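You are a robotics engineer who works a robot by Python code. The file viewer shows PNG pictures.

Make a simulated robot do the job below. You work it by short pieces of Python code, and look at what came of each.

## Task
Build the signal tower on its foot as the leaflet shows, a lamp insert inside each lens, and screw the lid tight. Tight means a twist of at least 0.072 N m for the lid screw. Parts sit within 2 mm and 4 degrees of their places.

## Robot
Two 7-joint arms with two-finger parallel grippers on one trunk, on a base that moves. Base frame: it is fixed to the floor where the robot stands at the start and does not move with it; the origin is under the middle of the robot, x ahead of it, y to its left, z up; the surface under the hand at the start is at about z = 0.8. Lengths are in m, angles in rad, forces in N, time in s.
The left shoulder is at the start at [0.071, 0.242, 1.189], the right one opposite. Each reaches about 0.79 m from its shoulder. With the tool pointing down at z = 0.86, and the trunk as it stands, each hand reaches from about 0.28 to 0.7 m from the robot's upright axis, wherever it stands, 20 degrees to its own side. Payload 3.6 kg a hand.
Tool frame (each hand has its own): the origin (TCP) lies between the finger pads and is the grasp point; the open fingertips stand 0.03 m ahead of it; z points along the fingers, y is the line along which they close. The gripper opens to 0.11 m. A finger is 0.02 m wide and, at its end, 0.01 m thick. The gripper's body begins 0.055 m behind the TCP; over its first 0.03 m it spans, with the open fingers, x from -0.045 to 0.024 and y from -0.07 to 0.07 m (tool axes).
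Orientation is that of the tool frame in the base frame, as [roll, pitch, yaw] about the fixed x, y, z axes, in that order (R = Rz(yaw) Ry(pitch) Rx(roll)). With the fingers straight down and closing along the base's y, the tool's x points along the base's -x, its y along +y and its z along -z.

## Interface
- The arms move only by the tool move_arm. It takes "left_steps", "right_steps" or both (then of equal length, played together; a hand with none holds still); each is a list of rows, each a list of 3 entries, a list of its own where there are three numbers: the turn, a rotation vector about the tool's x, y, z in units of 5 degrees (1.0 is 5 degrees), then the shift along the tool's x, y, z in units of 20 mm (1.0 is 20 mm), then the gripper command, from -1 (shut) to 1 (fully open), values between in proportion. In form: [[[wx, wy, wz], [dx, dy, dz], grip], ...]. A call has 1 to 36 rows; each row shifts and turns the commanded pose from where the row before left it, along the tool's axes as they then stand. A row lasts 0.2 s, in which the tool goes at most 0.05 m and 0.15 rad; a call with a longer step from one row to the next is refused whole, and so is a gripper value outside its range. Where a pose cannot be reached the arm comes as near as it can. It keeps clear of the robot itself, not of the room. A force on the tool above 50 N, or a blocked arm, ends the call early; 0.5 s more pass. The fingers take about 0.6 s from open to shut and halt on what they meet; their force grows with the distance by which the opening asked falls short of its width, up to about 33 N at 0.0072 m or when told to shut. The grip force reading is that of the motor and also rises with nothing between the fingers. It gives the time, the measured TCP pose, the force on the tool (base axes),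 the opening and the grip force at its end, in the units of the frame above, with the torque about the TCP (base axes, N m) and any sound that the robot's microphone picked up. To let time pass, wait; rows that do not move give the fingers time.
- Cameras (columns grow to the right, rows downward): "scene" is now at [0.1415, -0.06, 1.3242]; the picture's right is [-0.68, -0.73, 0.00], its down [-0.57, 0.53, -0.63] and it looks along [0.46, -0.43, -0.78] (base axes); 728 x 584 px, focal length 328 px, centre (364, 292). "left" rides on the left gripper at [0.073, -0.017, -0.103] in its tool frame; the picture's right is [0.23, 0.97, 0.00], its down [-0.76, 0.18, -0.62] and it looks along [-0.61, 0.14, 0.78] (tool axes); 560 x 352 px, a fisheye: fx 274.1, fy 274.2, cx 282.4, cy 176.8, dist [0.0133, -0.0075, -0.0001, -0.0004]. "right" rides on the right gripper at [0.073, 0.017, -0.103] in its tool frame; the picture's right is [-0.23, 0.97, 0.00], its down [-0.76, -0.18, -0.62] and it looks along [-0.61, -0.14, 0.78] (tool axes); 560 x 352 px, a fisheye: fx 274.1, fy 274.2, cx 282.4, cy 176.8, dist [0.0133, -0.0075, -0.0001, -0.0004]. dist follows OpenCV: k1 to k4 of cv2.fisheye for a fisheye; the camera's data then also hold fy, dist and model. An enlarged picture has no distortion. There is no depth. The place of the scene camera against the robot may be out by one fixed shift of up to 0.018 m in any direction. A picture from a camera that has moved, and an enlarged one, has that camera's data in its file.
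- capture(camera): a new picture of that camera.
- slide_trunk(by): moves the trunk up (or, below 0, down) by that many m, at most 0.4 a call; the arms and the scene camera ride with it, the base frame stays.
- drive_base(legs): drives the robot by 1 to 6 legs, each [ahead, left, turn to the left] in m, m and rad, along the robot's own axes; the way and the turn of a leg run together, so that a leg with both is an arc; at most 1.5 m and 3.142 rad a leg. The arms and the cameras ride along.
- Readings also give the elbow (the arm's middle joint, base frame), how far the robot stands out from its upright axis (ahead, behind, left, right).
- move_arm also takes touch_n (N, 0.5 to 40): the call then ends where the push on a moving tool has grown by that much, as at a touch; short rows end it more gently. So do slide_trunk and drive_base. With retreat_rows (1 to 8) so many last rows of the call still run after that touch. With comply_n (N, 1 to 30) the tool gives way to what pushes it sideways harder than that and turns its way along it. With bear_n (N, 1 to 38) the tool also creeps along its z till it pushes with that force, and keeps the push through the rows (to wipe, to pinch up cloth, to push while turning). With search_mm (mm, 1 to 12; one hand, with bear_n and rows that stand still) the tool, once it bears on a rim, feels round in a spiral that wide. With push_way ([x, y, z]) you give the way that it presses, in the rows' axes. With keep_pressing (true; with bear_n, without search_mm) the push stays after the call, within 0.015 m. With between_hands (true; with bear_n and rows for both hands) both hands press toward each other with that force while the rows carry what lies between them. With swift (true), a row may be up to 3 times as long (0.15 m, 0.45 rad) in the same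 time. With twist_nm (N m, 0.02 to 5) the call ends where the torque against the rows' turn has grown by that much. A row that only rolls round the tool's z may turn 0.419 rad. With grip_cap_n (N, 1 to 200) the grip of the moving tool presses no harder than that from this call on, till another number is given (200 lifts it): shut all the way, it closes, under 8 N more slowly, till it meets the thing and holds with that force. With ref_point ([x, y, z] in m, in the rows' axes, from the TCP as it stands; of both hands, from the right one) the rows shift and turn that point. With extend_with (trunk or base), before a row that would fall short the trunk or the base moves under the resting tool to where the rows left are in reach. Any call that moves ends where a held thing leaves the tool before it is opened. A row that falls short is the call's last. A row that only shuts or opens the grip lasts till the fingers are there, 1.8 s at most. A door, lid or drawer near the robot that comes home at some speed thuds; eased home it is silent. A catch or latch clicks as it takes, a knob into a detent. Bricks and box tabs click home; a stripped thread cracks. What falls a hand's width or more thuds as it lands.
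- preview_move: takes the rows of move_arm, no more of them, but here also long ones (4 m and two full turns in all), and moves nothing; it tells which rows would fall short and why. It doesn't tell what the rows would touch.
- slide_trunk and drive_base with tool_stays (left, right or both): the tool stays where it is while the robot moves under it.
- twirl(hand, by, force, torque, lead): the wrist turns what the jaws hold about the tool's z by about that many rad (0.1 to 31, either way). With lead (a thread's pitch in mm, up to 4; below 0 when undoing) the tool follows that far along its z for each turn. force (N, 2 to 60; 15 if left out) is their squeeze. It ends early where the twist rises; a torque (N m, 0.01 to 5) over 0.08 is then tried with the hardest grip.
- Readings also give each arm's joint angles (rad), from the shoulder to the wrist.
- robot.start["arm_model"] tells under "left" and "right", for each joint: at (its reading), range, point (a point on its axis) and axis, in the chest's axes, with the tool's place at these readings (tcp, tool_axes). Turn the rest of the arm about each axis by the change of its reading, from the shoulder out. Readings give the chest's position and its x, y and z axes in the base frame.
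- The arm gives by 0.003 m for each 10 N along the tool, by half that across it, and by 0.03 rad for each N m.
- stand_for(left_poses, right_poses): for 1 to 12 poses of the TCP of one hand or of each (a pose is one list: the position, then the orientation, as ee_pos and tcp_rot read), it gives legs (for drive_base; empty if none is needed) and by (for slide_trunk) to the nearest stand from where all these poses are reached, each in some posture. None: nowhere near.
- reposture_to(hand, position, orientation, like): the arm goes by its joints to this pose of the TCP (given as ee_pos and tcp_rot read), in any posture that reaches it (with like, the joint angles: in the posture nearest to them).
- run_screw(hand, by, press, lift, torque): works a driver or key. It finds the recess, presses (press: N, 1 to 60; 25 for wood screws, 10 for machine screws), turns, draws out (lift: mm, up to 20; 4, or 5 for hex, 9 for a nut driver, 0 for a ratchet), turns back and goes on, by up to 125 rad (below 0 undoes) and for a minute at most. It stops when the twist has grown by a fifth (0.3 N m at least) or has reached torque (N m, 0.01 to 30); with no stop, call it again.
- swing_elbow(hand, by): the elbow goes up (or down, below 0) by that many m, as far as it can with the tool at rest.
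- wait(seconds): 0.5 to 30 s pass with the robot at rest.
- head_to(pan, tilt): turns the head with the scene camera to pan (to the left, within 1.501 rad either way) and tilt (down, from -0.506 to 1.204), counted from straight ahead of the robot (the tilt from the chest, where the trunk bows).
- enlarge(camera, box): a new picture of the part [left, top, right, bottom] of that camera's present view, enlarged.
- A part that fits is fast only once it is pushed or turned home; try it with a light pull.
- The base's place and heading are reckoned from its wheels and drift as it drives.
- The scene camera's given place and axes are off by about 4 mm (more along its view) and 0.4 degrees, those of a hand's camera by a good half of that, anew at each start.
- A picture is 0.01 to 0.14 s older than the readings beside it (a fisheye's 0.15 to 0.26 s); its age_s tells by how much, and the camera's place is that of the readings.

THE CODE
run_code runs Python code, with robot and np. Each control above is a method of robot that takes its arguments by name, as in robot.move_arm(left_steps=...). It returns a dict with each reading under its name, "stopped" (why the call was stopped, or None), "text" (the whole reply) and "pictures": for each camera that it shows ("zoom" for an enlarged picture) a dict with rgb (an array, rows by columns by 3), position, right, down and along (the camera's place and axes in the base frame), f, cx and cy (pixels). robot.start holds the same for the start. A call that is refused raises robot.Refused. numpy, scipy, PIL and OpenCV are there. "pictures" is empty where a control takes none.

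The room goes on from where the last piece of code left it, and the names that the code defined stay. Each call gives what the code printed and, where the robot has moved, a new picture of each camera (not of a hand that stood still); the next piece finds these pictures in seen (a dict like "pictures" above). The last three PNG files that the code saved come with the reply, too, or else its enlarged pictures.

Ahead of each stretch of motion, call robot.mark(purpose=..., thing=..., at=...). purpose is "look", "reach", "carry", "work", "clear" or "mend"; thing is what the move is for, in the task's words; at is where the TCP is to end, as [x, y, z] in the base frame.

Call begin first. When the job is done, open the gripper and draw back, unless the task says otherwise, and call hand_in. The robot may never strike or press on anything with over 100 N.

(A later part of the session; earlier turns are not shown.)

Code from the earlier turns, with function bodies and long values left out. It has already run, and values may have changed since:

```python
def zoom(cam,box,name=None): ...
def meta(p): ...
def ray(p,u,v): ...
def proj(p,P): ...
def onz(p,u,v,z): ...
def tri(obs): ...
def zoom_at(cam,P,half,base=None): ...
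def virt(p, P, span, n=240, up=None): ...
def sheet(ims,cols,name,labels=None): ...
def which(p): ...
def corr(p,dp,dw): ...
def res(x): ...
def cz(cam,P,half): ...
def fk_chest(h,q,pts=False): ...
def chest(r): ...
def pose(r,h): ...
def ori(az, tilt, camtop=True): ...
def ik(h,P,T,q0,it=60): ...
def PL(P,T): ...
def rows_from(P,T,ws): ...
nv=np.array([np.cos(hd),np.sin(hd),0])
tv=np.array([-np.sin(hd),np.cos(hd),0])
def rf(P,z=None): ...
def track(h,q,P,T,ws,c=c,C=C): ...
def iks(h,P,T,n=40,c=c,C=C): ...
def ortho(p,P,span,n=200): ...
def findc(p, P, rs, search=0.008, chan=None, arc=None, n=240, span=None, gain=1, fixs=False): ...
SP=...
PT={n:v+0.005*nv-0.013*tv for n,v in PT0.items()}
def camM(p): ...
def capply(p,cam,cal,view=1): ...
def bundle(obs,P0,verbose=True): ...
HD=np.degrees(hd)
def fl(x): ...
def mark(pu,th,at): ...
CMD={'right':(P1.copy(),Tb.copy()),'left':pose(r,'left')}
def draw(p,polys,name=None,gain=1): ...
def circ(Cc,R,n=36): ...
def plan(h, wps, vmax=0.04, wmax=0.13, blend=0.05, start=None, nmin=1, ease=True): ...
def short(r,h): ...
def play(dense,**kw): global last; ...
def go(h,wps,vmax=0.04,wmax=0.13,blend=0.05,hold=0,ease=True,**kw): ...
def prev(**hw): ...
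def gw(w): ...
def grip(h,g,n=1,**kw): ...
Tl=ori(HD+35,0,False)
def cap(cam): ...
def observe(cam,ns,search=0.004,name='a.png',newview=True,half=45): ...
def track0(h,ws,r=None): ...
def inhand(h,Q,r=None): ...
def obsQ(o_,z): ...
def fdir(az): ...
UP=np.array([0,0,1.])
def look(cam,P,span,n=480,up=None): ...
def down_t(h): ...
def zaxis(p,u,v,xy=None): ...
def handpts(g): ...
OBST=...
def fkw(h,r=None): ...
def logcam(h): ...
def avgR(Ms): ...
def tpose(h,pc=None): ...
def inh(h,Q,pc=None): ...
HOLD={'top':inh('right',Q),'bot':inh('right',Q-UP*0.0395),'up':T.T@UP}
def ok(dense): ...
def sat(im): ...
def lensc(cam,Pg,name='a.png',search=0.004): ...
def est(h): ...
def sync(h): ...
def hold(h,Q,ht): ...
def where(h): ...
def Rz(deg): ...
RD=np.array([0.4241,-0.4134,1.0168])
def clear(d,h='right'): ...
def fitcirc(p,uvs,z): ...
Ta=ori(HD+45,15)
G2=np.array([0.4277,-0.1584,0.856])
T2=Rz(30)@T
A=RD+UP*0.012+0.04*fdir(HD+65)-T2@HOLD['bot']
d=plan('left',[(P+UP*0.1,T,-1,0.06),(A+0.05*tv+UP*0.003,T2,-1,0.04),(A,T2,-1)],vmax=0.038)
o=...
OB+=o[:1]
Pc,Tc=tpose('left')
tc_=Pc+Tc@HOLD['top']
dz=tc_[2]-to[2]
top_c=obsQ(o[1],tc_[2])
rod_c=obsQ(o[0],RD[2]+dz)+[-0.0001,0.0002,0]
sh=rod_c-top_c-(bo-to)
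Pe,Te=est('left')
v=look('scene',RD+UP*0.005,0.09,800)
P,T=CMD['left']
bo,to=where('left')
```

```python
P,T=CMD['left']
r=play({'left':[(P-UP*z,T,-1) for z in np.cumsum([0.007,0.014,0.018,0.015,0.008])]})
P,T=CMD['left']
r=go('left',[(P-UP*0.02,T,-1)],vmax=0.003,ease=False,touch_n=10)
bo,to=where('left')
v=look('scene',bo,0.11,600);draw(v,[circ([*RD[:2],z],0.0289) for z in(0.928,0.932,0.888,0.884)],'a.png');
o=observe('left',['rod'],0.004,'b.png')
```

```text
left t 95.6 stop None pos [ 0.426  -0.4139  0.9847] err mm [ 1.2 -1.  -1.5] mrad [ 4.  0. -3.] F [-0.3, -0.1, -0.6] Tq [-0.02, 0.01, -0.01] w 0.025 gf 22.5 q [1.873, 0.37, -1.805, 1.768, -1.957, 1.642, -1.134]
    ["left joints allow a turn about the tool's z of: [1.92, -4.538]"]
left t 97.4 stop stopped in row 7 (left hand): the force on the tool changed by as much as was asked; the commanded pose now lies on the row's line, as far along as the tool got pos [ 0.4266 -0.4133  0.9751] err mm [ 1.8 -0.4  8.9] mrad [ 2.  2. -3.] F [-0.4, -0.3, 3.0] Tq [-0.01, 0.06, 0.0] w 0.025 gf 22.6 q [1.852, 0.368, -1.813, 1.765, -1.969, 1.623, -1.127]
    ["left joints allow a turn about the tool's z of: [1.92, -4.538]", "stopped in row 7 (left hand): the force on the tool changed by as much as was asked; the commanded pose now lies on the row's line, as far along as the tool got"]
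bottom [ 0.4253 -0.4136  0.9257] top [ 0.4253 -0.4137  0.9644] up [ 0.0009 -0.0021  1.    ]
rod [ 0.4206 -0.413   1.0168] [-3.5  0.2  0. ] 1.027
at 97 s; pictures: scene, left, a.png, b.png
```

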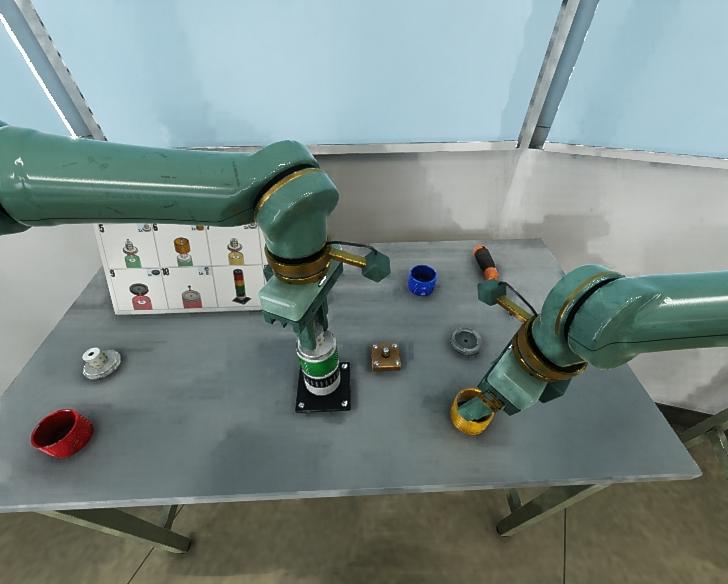

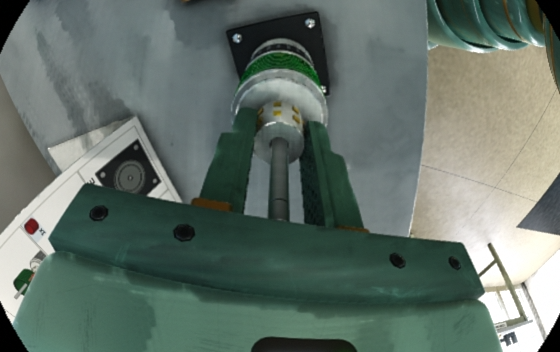

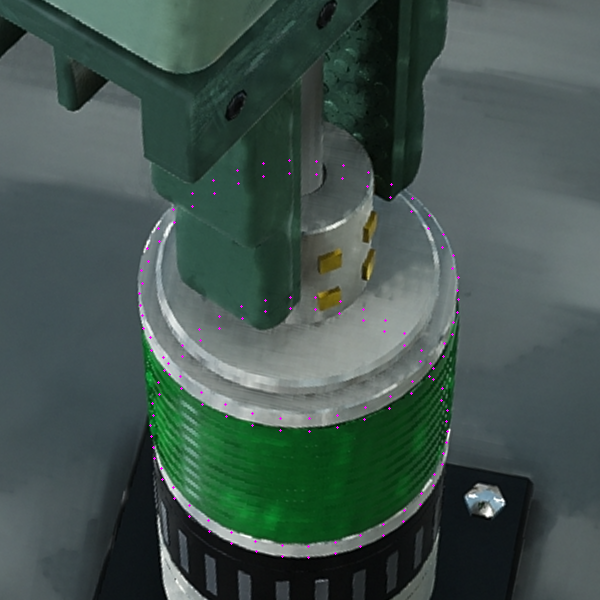

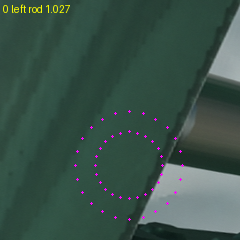

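```python
OBST['tower']=(PT['rod'][:2],0.029,0.937);OBST['col']=(PT['rod'][:2],0.013,0.963)
for j in range(1,9):
    for k in range(5): OBST['leaf%d_%d'%(k,j)]=((PT['leafc']+0.02*k*nv+0.05*j*tv)[:2],0.005,0.82+0.06*k)
Q=lensc('right',np.array([*PT['amber'][:2],0.8455]))
sync('left');sync('right');P,T=CMD['left']
W1=P+0.05*fdir(HD+70)+UP*0.05
mark('clear','lamp insert',W1)
r=grip('left',gw(0.055))
T3=ori(HD+45,0,False);G3=np.array([*PT['i3'][:2],0.856])
dl=plan('left',[(W1,T,gw(0.055),0.03),(G3+UP*0.12-0.04*tv,T3,gw(0.055),0.06),(G3+UP*0.03,T3,gw(0.055))],vmax=0.04)
Ga=np.array([*Q[:2],0.838])-0.016*Ta[:,2]
d=plan('right',[(Ga,Ta,gw(0.075))],vmax=0.01)
if clear(dl[1:],'left')>0.004 and ok({'right':d}) and ok({'left':dl}) and np.linalg.norm(Q[:2]-PT['amber'][:2])<0.004:
    mark('reach','amber lens',Ga)
    r=play({'right':d,'left':dl})
    Q=lensc('right',Q,'b.png')
```

```text
lens [ 0.3025 -0.6225  0.8455] [ 0.3022 -0.6224  0.8455]
left t 97.9 stop None pos [ 0.4255 -0.4134  0.9745] err mm [-0.5  0.2 -0.4] mrad [-0.  1.  1.] F [-0.5, 0.1, 0.2] Tq [-0.01, 0.05, 0.0] w 0.0548 gf 0.1 q [1.852, 0.368, -1.813, 1.766, -1.969, 1.623, -1.126]
    ['left_mean force: [0.19, -0.19, 0.65]', 'right_mean force: [-0.14, -0.23, 0.06]', "left joints allow a turn about the tool's z of: [1.92, -4.538]"]
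clear mm {'i3': 19, 'col': 21, 'rod': 28, 'tower': 35, 'i3d': 37, 'table': 50}
right t 101.3 stop None pos [ 0.2992 -0.6241  0.8535] err mm [0.5 0.4 0. ] mrad [-1.  0.  0.] F [0.0, -0.4, -0.2] Tq [-0.03, -0.02, -0.01] w 0.0748 gf 0.0 q [1.566, 0.908, -1.97, 2.208, 1.321, -1.192, -2.128]
    ["left joints allow a turn about the tool's z of: [0.524, -5.585]", "right joints allow a turn about the tool's z of: [5.236, -0.873]"]
left t 101.3 stop None pos [ 0.585 -0.043  0.887] err mm [-2.2  0.6  1. ] mrad [ 4. -2.  2.] F [0.2, -0.6, 0.2] Tq [-0.02, 0.02, -0.01] w 0.0548 gf 0.0 q [1.766, 1.056, -2.028, 1.36, -1.85, 1.386, -2.475]
    ["left joints allow a turn about the tool's z of: [0.524, -5.585]", "right joints allow a turn about the tool's z of: [5.236, -0.873]"]
lens [ 0.3041 -0.6216  0.8455] [ 0.3036 -0.6217  0.8455]
at 101 s; pictures: scene, right, left, a.png, b.png
```

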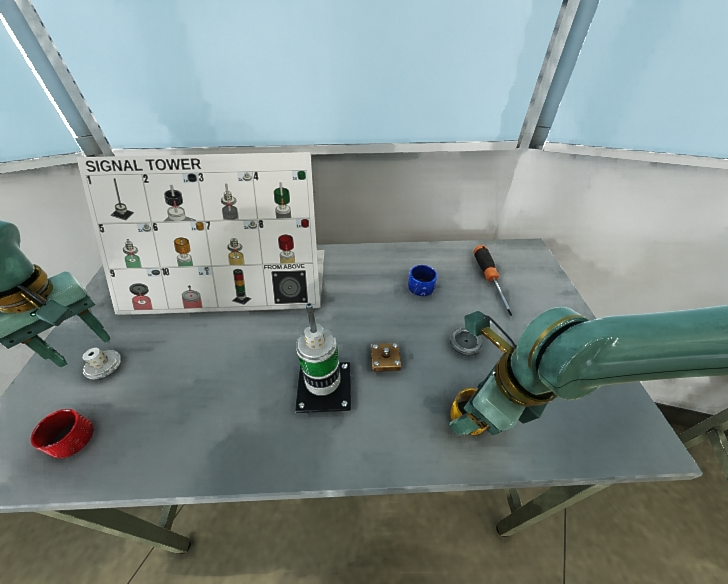

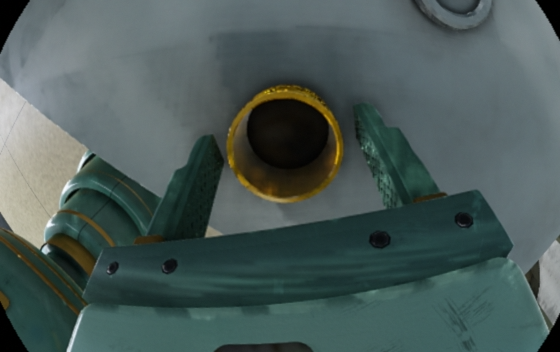

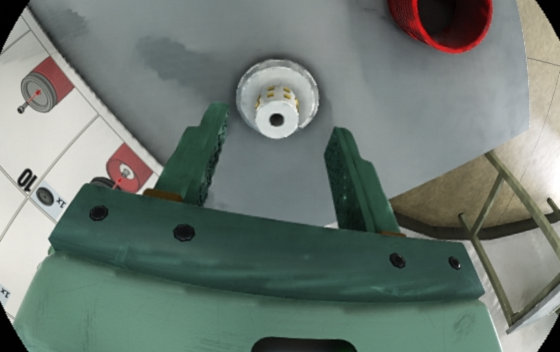

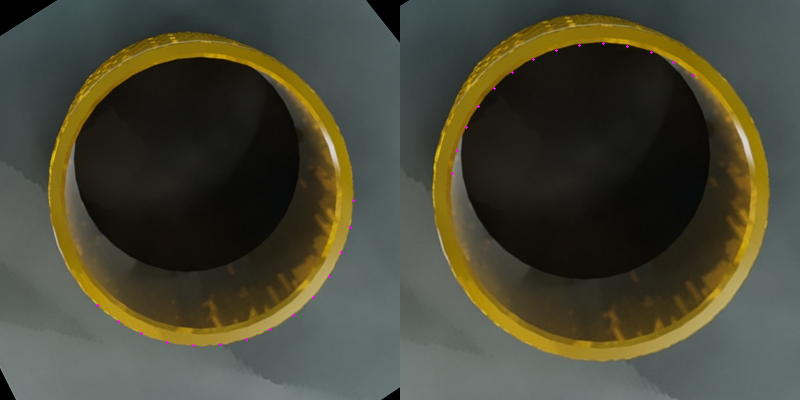

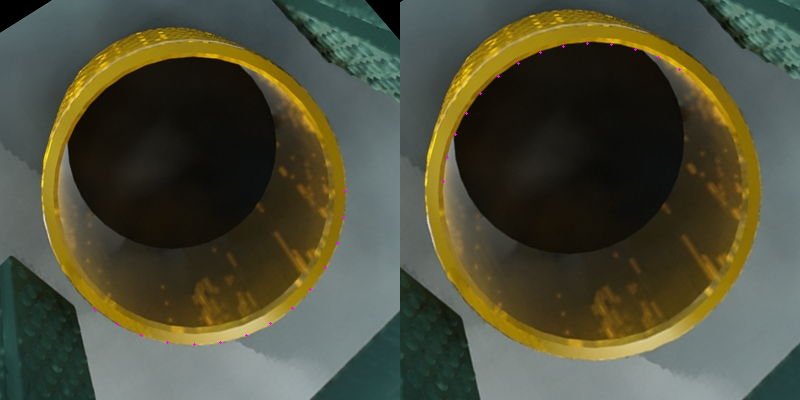

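```python
r=grip('right',-1,grip_cap_n=18)
Q=lensc('right',Q,'b.png')
hold('right',Q,0.040);sync('right');P,T=CMD['right'];OBST.pop('amber')
T2=Rz(25)@T
A=RD+UP*0.022-T2@HOLD['bot'];B=np.array([*RD[:2],0.942])-T2@HOLD['bot']
d=plan('right',[(P+UP*0.09+0.015*nv,T,-1,0.05),(A+UP*0.005-0.07*tv,T2,-1,0.04),(A,T2,-1,0.012),(B,T2,-1)],vmax=0.035)
print(len(d),[np.round((p+t@HOLD['bot']-RD)*1000) for p,t,g in d[-9:]])
if clear(d)>0.008 and ok({'right':d}):
    mark('carry','amber lens',B-UP*0.01)
    r=play({'right':d})
    bo,to=where('right')
    v=look('right',bo+UP*0.01,0.085,700,up=fdir(HD+70));draw(v,[],'a.png')
    v2=look('scene',bo,0.11,600);draw(v2,[circ([*RD[:2],z],0.0289) for z in(0.932,)]+[circ(bo,0.0289)],'c.png');
```

```text
right t 102.6 stop None pos [ 0.2991 -0.6238  0.8538] err mm [0.4 0.7 0.3] mrad [0. 1. 1.] F [0.1, 0.4, 1.6] Tq [-0.01, 0.01, -0.01] w 0.0571 gf 15.7 q [1.566, 0.908, -1.97, 2.208, 1.323, -1.192, -2.128]
    ['left_mean force: [0.17, 0.05, 0.12]', 'right_mean force: [0.3, 0.06, 0.55]', "right joints allow a turn about the tool's z of: [5.236, -0.873]"]
lens [ 0.3042 -0.6218  0.8455] [ 0.3037 -0.6218  0.8455]
{'top': array([0.0017, 0.0002, 0.0093]), 'bot': array([-0.0086,  0.0002,  0.048 ]), 'up': array([ 0.2577,  0.    , -0.9662])}
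16 [array([ -47., -115.,  -22.]), array([-34., -93.,   1.]), array([-22., -70.,  18.]), array([-11., -40.,  25.]), array([-2., -7., 22.]), array([ 0.,  0., -6.]), array([  0.,   0., -40.]), array([  0.,   0., -63.]), array([  0.,   0., -75.])]
clear mm {'col': 16, 'tower': 22, 'rod': 24, 'table': 28, 'holder': 118, 'screw': 143}
right t 106.3 stop None pos [ 0.4212 -0.4179  0.9894] err mm [-0.4 -1.3 -1.2] mrad [-5. -3. -2.] F [0.2, -0.6, -0.1] Tq [0.03, -0.01, 0.0] w 0.0571 gf 16.5 q [1.824, 0.197, -1.749, 1.698, 1.969, -1.365, -2.466]
    ["right joints allow a turn about the tool's z of: [6.283, -0.524]"]
bottom [ 0.4234 -0.4148  0.9413] top [ 0.4233 -0.4146  0.9813] up [-0.0022  0.0051  1.    ]
at 106 s; pictures: scene, right, b.png, a.png, c.png
```

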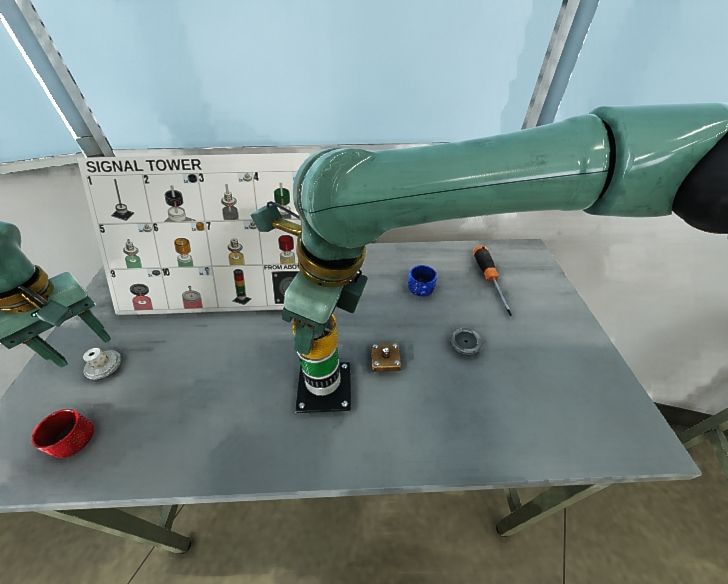

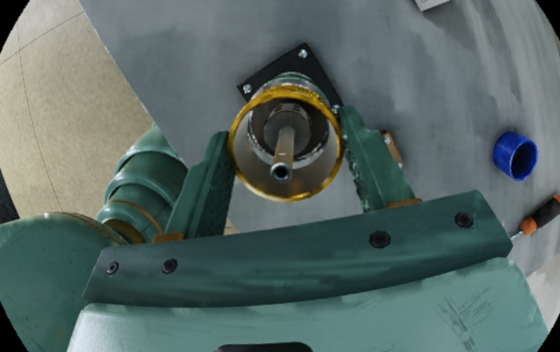

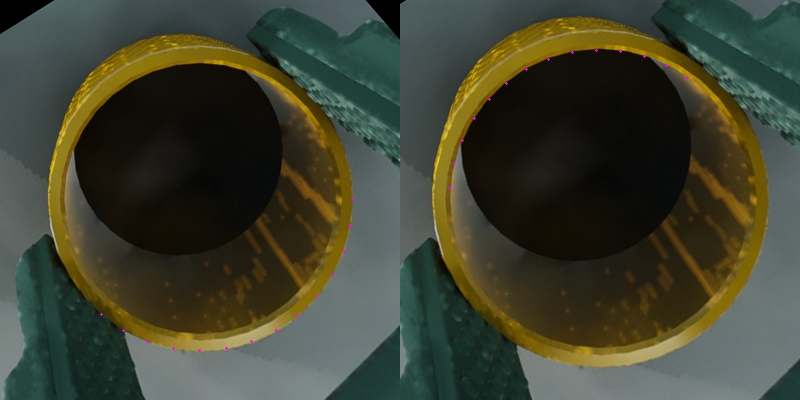

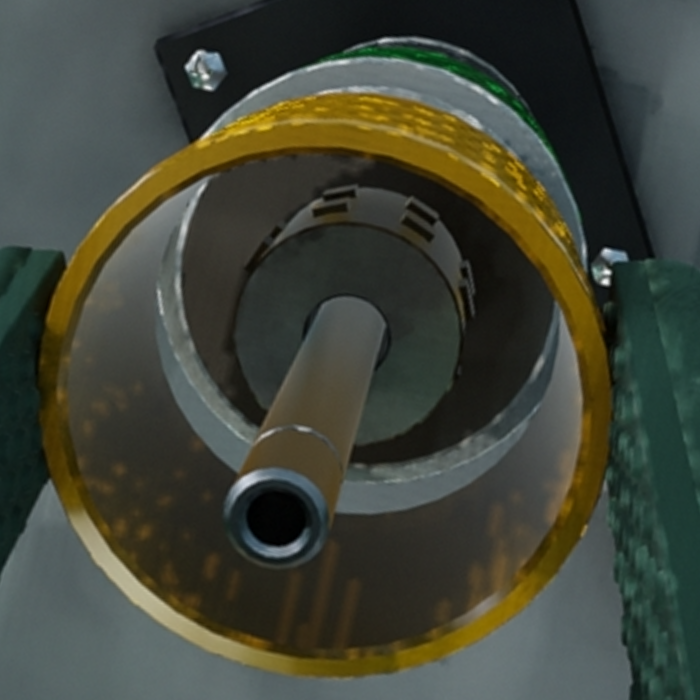

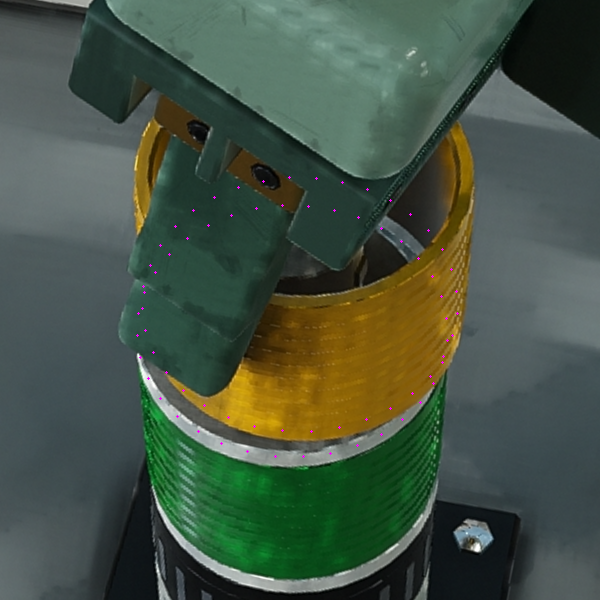

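```python
def lensalign(h,zcol,name='a.png'):
    Pc,Tc=tpose(h);Pe,Te=est(h);dz=(Pc+Tc@HOLD['bot'])[2]-(Pe+Te@HOLD['bot'])[2]
    bo=Pc+Tc@HOLD['bot'];to=Pc+Tc@HOLD['top']
    pc=look(h,bo+UP*0.015,0.085,300)['src']
    d_=bo-pc['position'];a0=np.degrees(np.arctan2(-d_@nv,-d_@tv));arc=a0+np.linspace(-100,100,60)
    Q1,s1,v1=findc(pc,np.array([*RD[:2],zcol+dz]),[(0.0126,0)],0.003,n=400)
    Q2,s2,v2=findc(pc,bo,[(0.0257,0)],0.0015,n=400,arc=arc)
    Q3,s3,v3=findc(pc,to,[(0.0289,-1)],0.002,n=400,chan=sat,arc=arc)
    print('col',Q1,s1,'bot',Q2,s2,'top',Q3,s3,'pred',bo,to);sheet([v1,v2,v3],3,name);return Q1,Q2,Q3
lensalign('right',0.963)
o=observe('right',['rod','b2','b1'],0.004,'b.png')
v2=look('scene',bo,0.075,900);draw(v2,[],'c.png');
```

```text
col [ 0.427  -0.4111  0.9639] 1.0086713737324964 bot [ 0.4238 -0.4138  0.9422] 1.007217412383796 top [ 0.4239 -0.4135  0.9822] 0.9889853467001999 pred [ 0.4241 -0.4135  0.9422] [ 0.424  -0.4134  0.9822]
rod [ 0.4263 -0.4113  1.0168] [2.1 1.9 0. ] 0.95
b2 [ 0.4023 -0.3685  0.8137] [2.6 1.6 0. ] 1.04
b1 [ 0.3778 -0.4347  0.8134] [-3.1  2.8  0. ] 0.995
at 106 s; pictures: a.png, b.png, c.png
```

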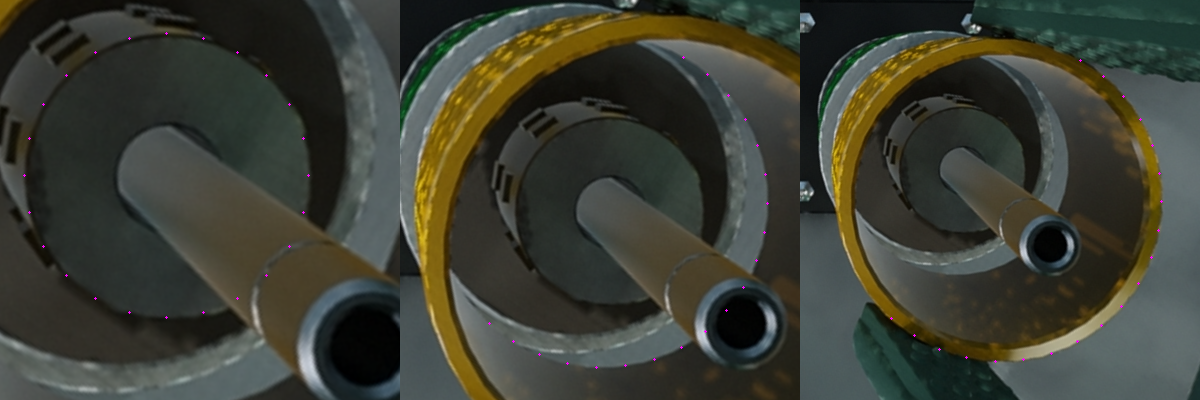

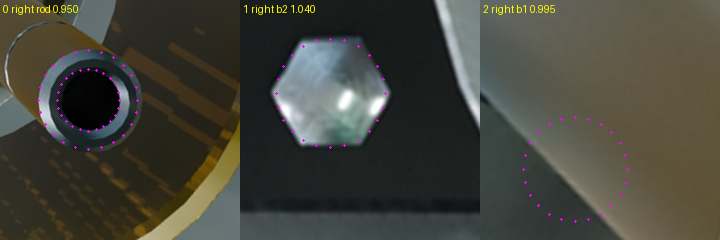

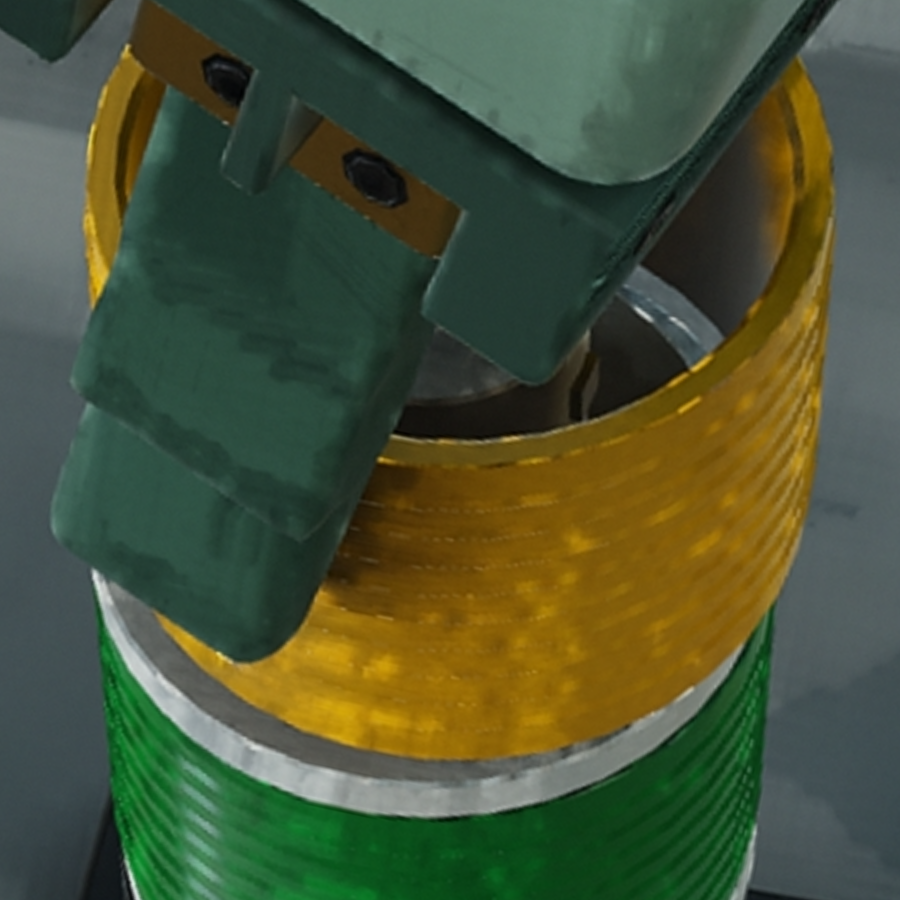

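```python
P,T=CMD['right']
P2=P+[0.0031,0.0026,0]
r=play({'right':[((P+P2)/2,T,-1)]+[(P2-UP*z,T,-1) for z in(0.001,0.003,0.005,0.007,0.009,0.011,0.013,0.015)]},touch_n=8)
bo,to=where('right')
lensalign('right',0.963)
v2=look('scene',bo,0.09,700);draw(v2,[],'c.png');
o=observe('scene',['b1','b2','h1','lid'],0.004,'b.png')
```

```text
right t 108.6 stop stopped in row 9 (right hand): the force on the tool changed by as much as was asked; the commanded pose now lies on the row's line, as far along as the tool got pos [ 0.4255 -0.4152  0.9809] err mm [ 0.8 -1.2  5.3] mrad [ 1. -3. -1.] F [0.0, -1.2, 2.4] Tq [0.0, 0.03, 0.01] w 0.0571 gf 16.4 q [1.817, 0.183, -1.765, 1.677, 1.955, -1.337, -2.482]
    ["right joints allow a turn about the tool's z of: [6.283, -0.524]", "stopped in row 9 (right hand): the force on the tool changed by as much as was asked; the commanded pose now lies on the row's line, as far along as the tool got"]
bottom [ 0.4277 -0.4116  0.933 ] top [ 0.4276 -0.4116  0.973 ] up [-0.0026 -0.001   1.    ]
col [ 0.4266 -0.4124  0.9634] 1.0126842204721163 bot [ 0.4264 -0.4126  0.9335] 1.0097690450443602 top [ 0.4273 -0.4118  0.9735] 0.9890688113812105 pred [ 0.4276 -0.4117  0.9335] [ 0.4274 -0.4117  0.9735]
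b1 [ 0.3808 -0.4375  0.8134] [-0.1  0.   0. ] 1.04
b2 [ 0.3995 -0.3704  0.8137] [-0.2 -0.3  0. ] 1.037
h1 [ 0.4206 -0.5451  0.8226] [-0.2 -0.4  0. ] 1.007
lid [ 0.428  -0.6881  0.8137] [-0.5  0.   0. ] 0.986
at 109 s; pictures: scene, right, a.png, c.png, b.png
```

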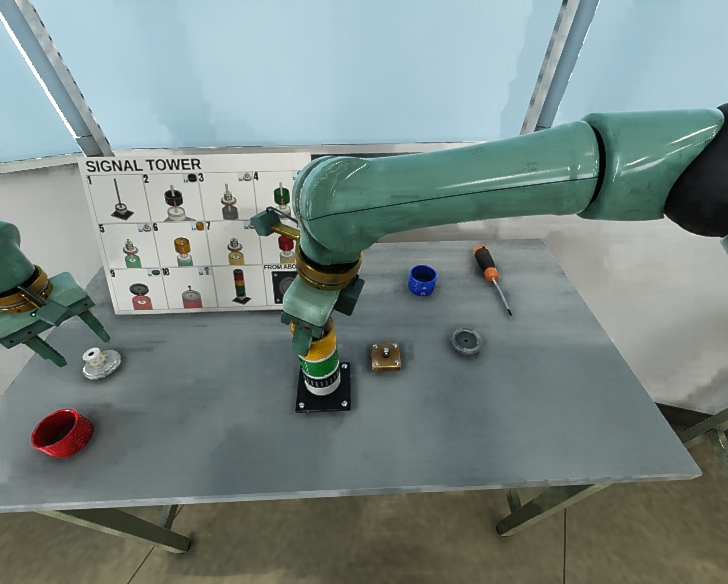

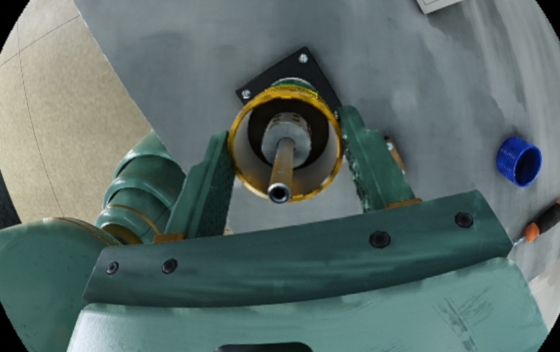

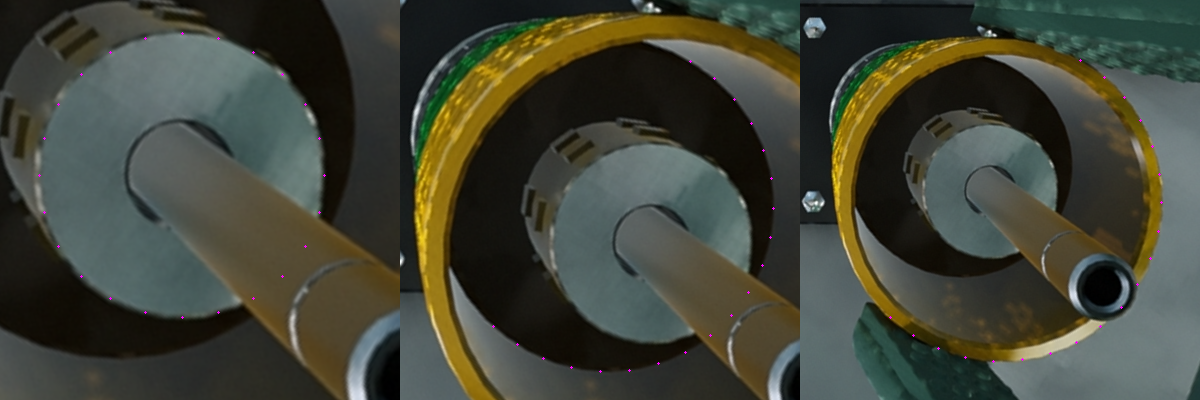

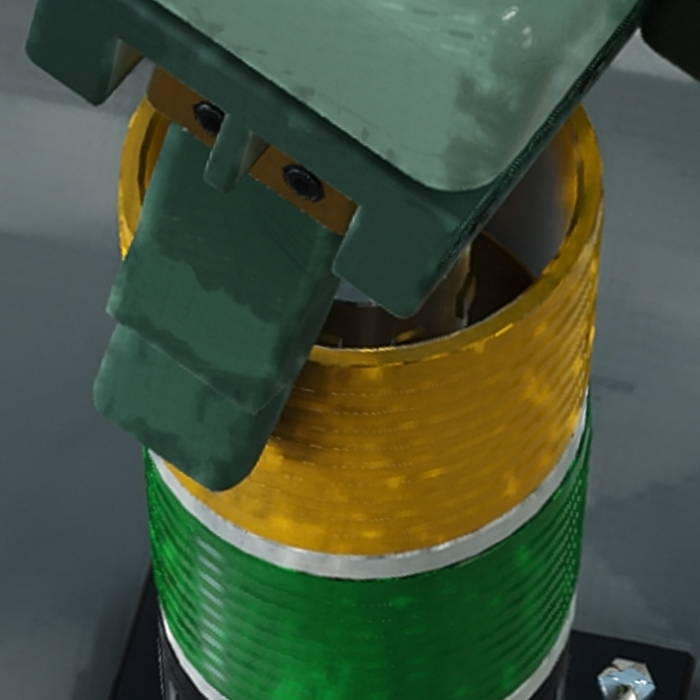

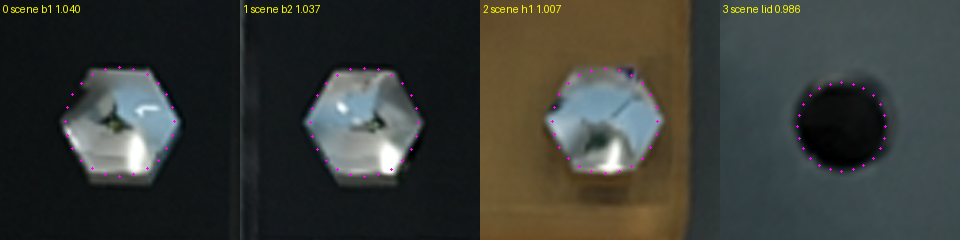

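```python
OBST['tower']=(PT['rod'][:2],0.029,0.973);OBST.pop('col')
o=observe('left',['i3'],0.004,'a.png');Q=obsQ(o[0],0.846)
sync('left');sync('right');P,T=CMD['right']
Td=ori(HD+105,0);Gd=np.array([*PT['lid'][:2],0.8405])
W1=P-0.05*fdir(HD+70)+UP*0.045
track0('right',[(W1,T),(Gd+UP*0.04,Td),(Gd,Td),([*RD[:2],1.07],ori(HD+90,0))])
mark('clear','amber lens',W1)
r=grip('right',gw(0.082))
G3=np.array([*Q[:2],0.857])
d=plan('right',[(W1,T,gw(0.085),0.03),(Gd+UP*0.12+0.03*tv,Td,gw(0.085),0.05),(Gd+UP*0.04,Td,gw(0.085))],vmax=0.038)
dl=plan('left',[(G3,T3,gw(0.042))],vmax=0.006)
if clear(d[1:])>0.004 and ok({'right':d}) and ok({'left':dl}):
    mark('reach','lamp insert',G3)
    r=play({'right':d,'left':dl})
    o=observe('left',['i3'],0.004,'b.png')
```

```text
i3 [ 0.5877 -0.0433  0.8457] [0.5 0.3 0. ] 1.009
[ 0.3962 -0.4557  1.0266] [ 1.92  0.35 -1.74  1.86  2.05 -1.39 -2.45] [ 0.2438 -0.755   1.2474]
[ 0.4284 -0.6881  0.8805] [ 1.6   0.64 -1.78  1.52  1.94 -1.54 -3.62] [ 0.1891 -0.8292  1.1522]
[ 0.4284 -0.6881  0.8405] [ 1.52  0.62 -1.78  1.46  1.86 -1.46 -3.67] [ 0.1916 -0.8219  1.1299]
[ 0.4241 -0.4134  1.07  ] [ 2.04  0.02 -1.75  1.44  2.46 -1.75 -2.8 ] [ 0.2704 -0.6577  1.2835]
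right t 109.4 stop None pos [ 0.4257 -0.4148  0.9806] err mm [ 0.6  0.  -1. ] mrad [-0.  3.  1.] F [-1.0, 0.0, 0.5] Tq [0.03, 0.0, 0.02] w 0.0821 gf 0.0 q [1.817, 0.183, -1.765, 1.677, 1.955, -1.337, -2.482]
    ['left_mean force: [-0.37, -0.12, -0.1]', 'right_mean force: [-0.27, -0.44, 0.46]', "right joints allow a turn about the tool's z of: [6.283, -0.524]"]
clear mm {'tower': 14, 'rod': 38, 'table': 45, 'blue': 81, 'holder': 116, 'screw': 129}
PREVIEW right hand would fall short: row 10, 11, 12 (row 10: joint 6, 7 at its end (1 is at the shoulder); short by 0.017 m and 0.0 rad; another posture of the arm reaches the last pose; with extend_with the robot looks for a place from which the rows are in reach)
at 109 s; pictures: scene, right, a.png
```

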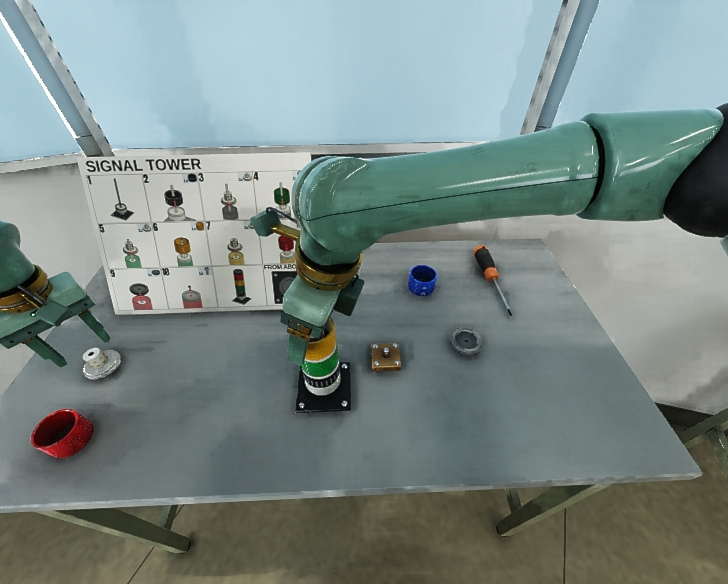

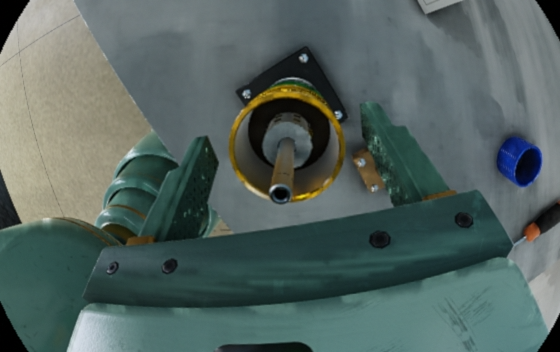

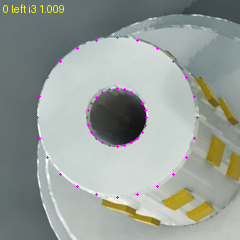

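```python
Td=ori(HD+42,0)
d=plan('right',[(W1,T,gw(0.085),0.03),(Gd+UP*0.12+0.03*tv,Td,gw(0.085),0.05),(Gd+UP*0.04,Td,gw(0.085))],vmax=0.038)
if clear(d[1:])>0.004 and ok({'right':d}) and ok({'left':dl}):
    mark('reach','lamp insert',G3)
    r=play({'right':d,'left':dl})
    o=observe('left',['i3'],0.004,'b.png')
```

```text
clear mm {'tower': 14, 'rod': 38, 'table': 45, 'holder': 78, 'screw': 99, 'blue': 114}
right t 112.1 stop None pos [ 0.4288 -0.6899  0.8797] err mm [ 0.4 -1.8 -0.8] mrad [-1.  4.  7.] F [0.0, -0.4, 0.2] Tq [0.01, -0.01, -0.01] w 0.0852 gf 0.0 q [1.702, 0.616, -1.943, 1.515, 1.99, -1.415, -2.574]
    ["left joints allow a turn about the tool's z of: [0.524, -5.585]", "right joints allow a turn about the tool's z of: [5.76, -0.524]"]
left t 112.1 stop None pos [ 0.5858 -0.0443  0.8563] err mm [-1.8 -0.9 -0.7] mrad [3. 2. 4.] F [-0.1, 0.2, -0.3] Tq [0.01, 0.03, 0.02] w 0.0433 gf 0.1 q [1.679, 1.016, -2.016, 1.292, -1.82, 1.312, -2.47]
    ["left joints allow a turn about the tool's z of: [0.524, -5.585]", "right joints allow a turn about the tool's z of: [5.76, -0.524]"]
i3 [ 0.5873 -0.042   0.8457] [0.1 1.7 0. ] 1.01
at 112 s; pictures: scene, right, left, b.png
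```

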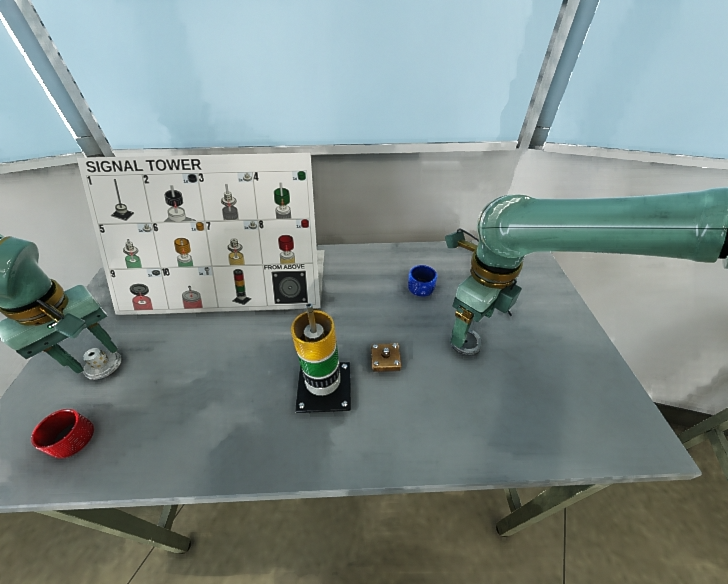

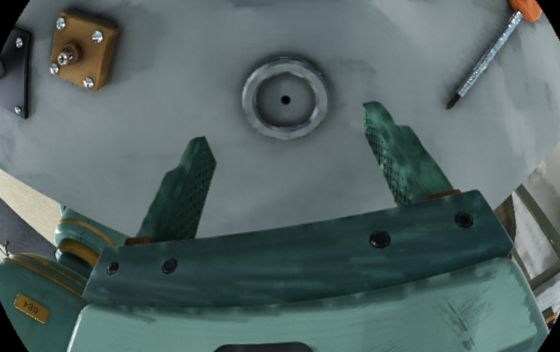

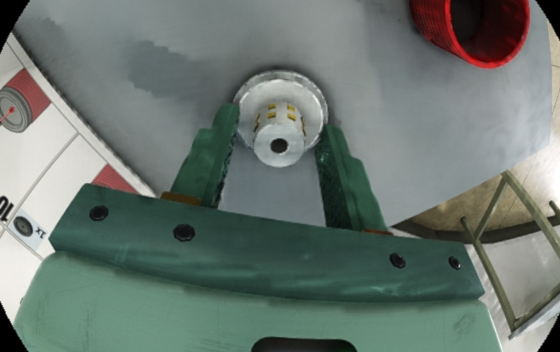

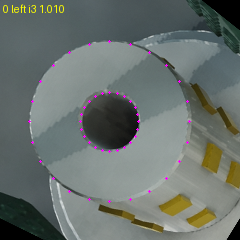

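```python
r=grip('left',-1,grip_cap_n=25)
o=observe('left',['i3'],0.004,'a.png')
hold('left',obsQ(o[0],0.8455),0.0387)
for n in('i3','i3d'): OBST.pop(n)
sync('left');P,T=CMD['left'];T2=Rz(20)@T
A=RD+UP*0.012+0.04*fdir(HD+65)-T2@HOLD['bot']
d=plan('left',[(P+UP*0.08-0.01*nv,T,-1,0.05),(A+0.06*fdir(HD+75)+UP*0.003,T2,-1,0.04),(A,T2,-1)],vmax=0.04)
if clear(d,'left')>0.008 and ok({'left':d}):
    mark('carry','lamp insert',[*RD[:2],1.019])
    r=play({'left':d})
    bo,to=where('left');PT['hb']=to;SP['hb']=SP['i2'];SP['rod']=[(0.00225,1),(0.0039,0)]
    o=observe('left',['rod','hb'],0.004,'b.png')
```

```text
left t 113.1 stop None pos [ 0.5869 -0.0429  0.8557] err mm [-0.7  0.5 -1.3] mrad [3. 2. 0.] F [0.5, -0.4, 1.7] Tq [0.04, 0.02, 0.01] w 0.0251 gf 22.4 q [1.681, 1.018, -2.016, 1.293, -1.82, 1.316, -2.471]
    ['left_mean force: [0.07, 0.0, 0.65]', 'right_mean force: [0.01, 0.05, -0.12]', "left joints allow a turn about the tool's z of: [0.524, -5.585]"]
i3 [ 0.5852 -0.044   0.8457] [-2.  -0.3  0. ] 1.008
{'top': array([0.0005, 0.0006, 0.0108]), 'bot': array([0.0005, 0.0004, 0.0495]), 'up': array([ 0.0004,  0.0037, -1.    ])}
clear mm {'table': 34, 'rod': 42, 'leaf1_7': 71, 'red': 74, 'leaf2_7': 75, 'tower': 75}
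left t 116.7 stop None pos [ 0.45   -0.3837  1.0785] err mm [-0.8 -0.8  0.2] mrad [-0. -3. -6.] F [0.2, 0.0, -0.8] Tq [-0.02, -0.01, 0.02] w 0.0251 gf 22.7 q [2.039, 0.461, -1.742, 1.726, -1.859, 1.82, -1.353]
    ["left joints allow a turn about the tool's z of: [1.571, -4.887]"]
bottom [ 0.45   -0.3838  1.0296] top [ 0.4499 -0.3837  1.0683] up [-0.0032  0.001   1.    ]
rod [ 0.4255 -0.4142  1.0168] [ 1.3 -1.   0. ] 1.008
hb [ 0.45   -0.3844  1.0683] [ 0.1 -0.6  0. ] 0.989
at 117 s; pictures: scene, left, a.png, b.png
```

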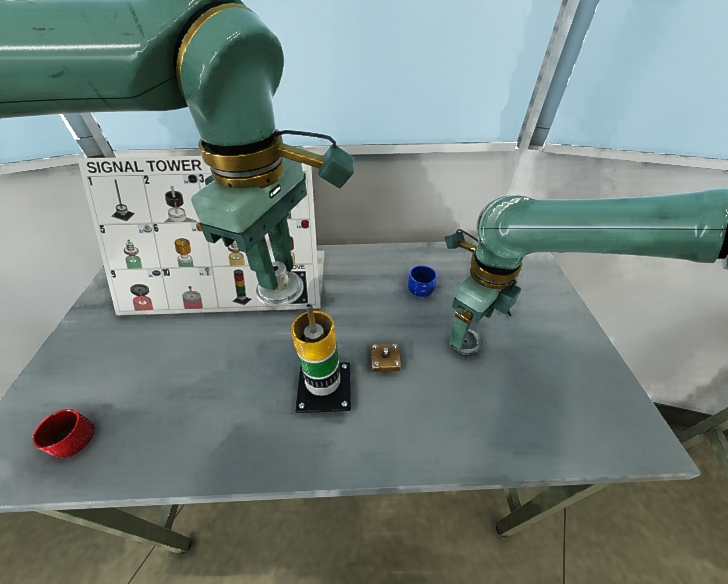

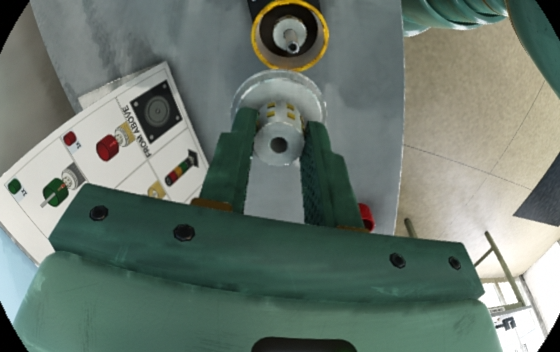

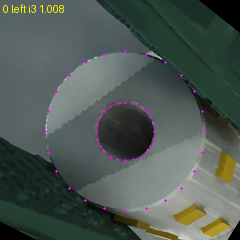

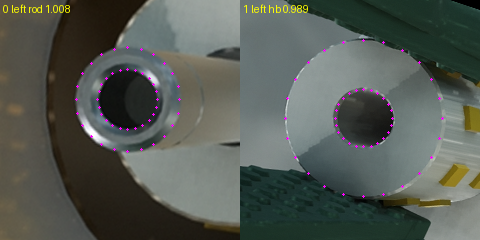

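```python
Pc,Tc=tpose('left');tc_=Pc+Tc@HOLD['top'];dz=tc_[2]-to[2]
top_c=obsQ(o[1],tc_[2]);rod_c=obsQ(o[0],RD[2]+dz)
Pe,Te=est('left')
sh=Te@Tc.T@(rod_c-top_c)-(bo-to);print(tc_,top_c,rod_c,sh,rod_c-top_c-(bo-to))
P,T=CMD['left']
r=go('left',[(P+sh+UP*0.005,T,-1)],vmax=0.02)
bo,to=where('left');print('moved',est('left')[0]-Pe)
v=look('scene',RD+UP*0.005,0.09,800);draw(v,[],'a.png')
P,T=CMD['left']
r=play({'left':[(P-UP*z,T,-1) for z in(0.002,0.004,0.006,0.009,0.013,0.018,0.023,0.028,0.033,0.038)]},touch_n=4)
bo,to=where('left')
```

```text
[ 0.4499 -0.3846  1.0682] [ 0.45   -0.3843  1.0682] [ 0.4255 -0.4142  1.0167] [-0.0247 -0.0297 -0.0129] [-0.0246 -0.0299 -0.0128]
left t 117.6 stop None pos [ 0.4254 -0.4124  1.073 ] err mm [-0.7  0.2  2.6] mrad [-2. -3. -3.] F [0.2, 0.3, -1.4] Tq [0.01, -0.01, -0.01] w 0.0251 gf 22.1 q [2.016, 0.38, -1.717, 1.738, -1.862, 1.805, -1.248]
    ["left joints allow a turn about the tool's z of: [1.745, -4.712]"]
bottom [ 0.4247 -0.413   1.0235] top [ 0.4246 -0.4129  1.0622] up [-0.0026  0.0023  1.    ]
moved [-0.0253 -0.0291 -0.0061]
left t 119.0 stop stopped in row 5 (left hand): the force on the tool changed by as much as was asked; the commanded pose now lies on the row's line, as far along as the tool got pos [ 0.4256 -0.4117  1.068 ] err mm [-0.5  0.9 35.6] mrad [-9. -1. -1.] F [-1.5, 0.0, 0.7] Tq [-0.07, 0.06, 0.0] w 0.0251 gf 22.7 q [2.005, 0.386, -1.719, 1.744, -1.866, 1.792, -1.244]
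    ["left joints allow a turn about the tool's z of: [1.745, -4.712]", "stopped in row 5 (left hand): the force on the tool changed by as much as was asked; the commanded pose now lies on the row's line, as far along as the tool got"]
bottom [ 0.4252 -0.4122  1.0189] top [ 0.4252 -0.4119  1.0576] up [-0.0006  0.0089  1.    ]
at 119 s; pictures: scene, left, a.png
```

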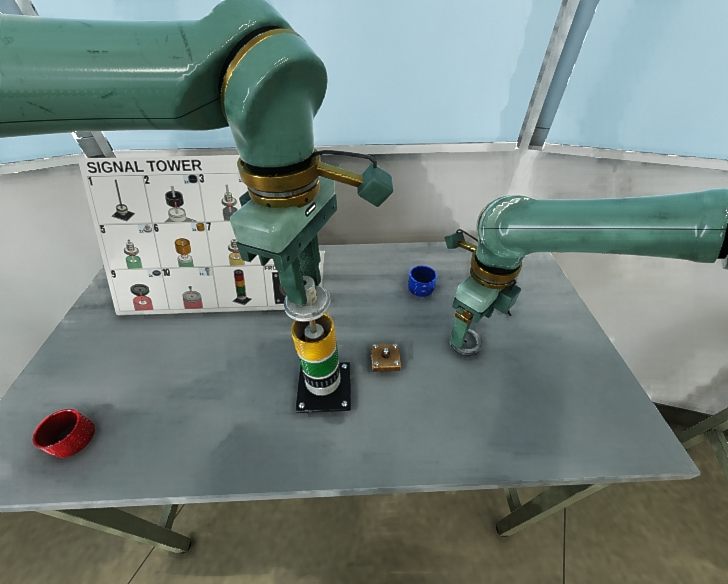

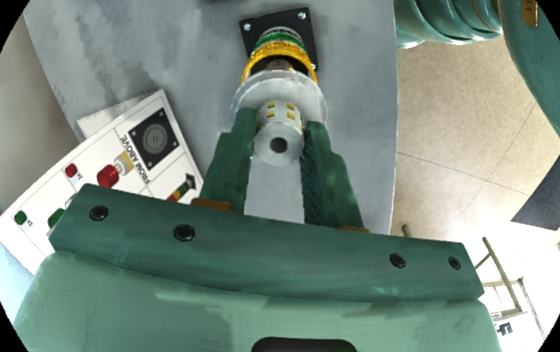

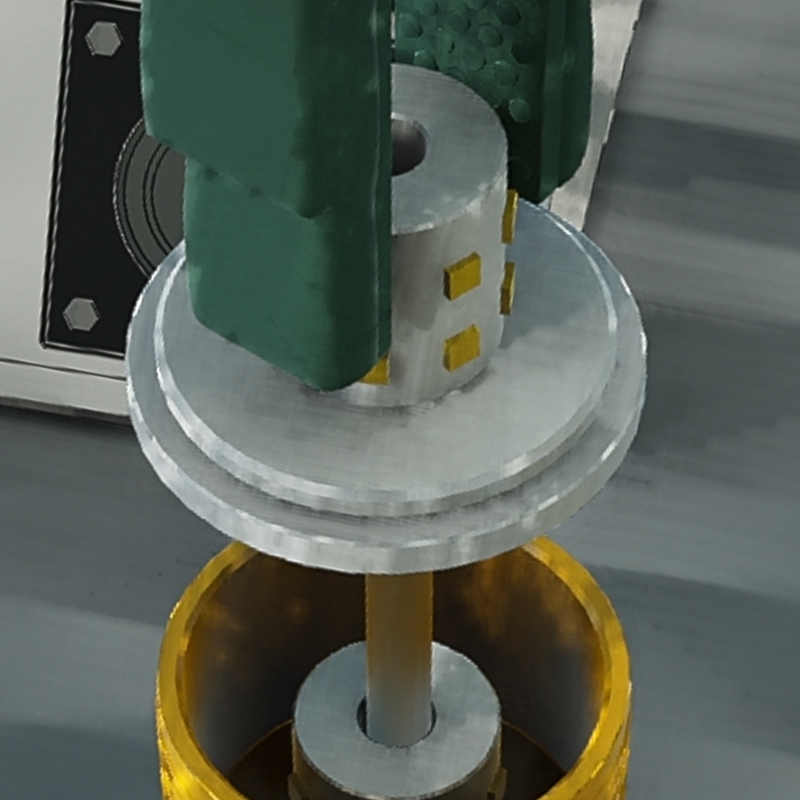

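```python
v=look('scene',RD+UP*0.005,0.09,800);draw(v,[],'a.png')
v2=look('left',RD-UP*0.0,0.09,800,up=-fdir(HD+65));draw(v2,[],'b.png');
```

```text
at 119 s; pictures: a.png, b.png
```

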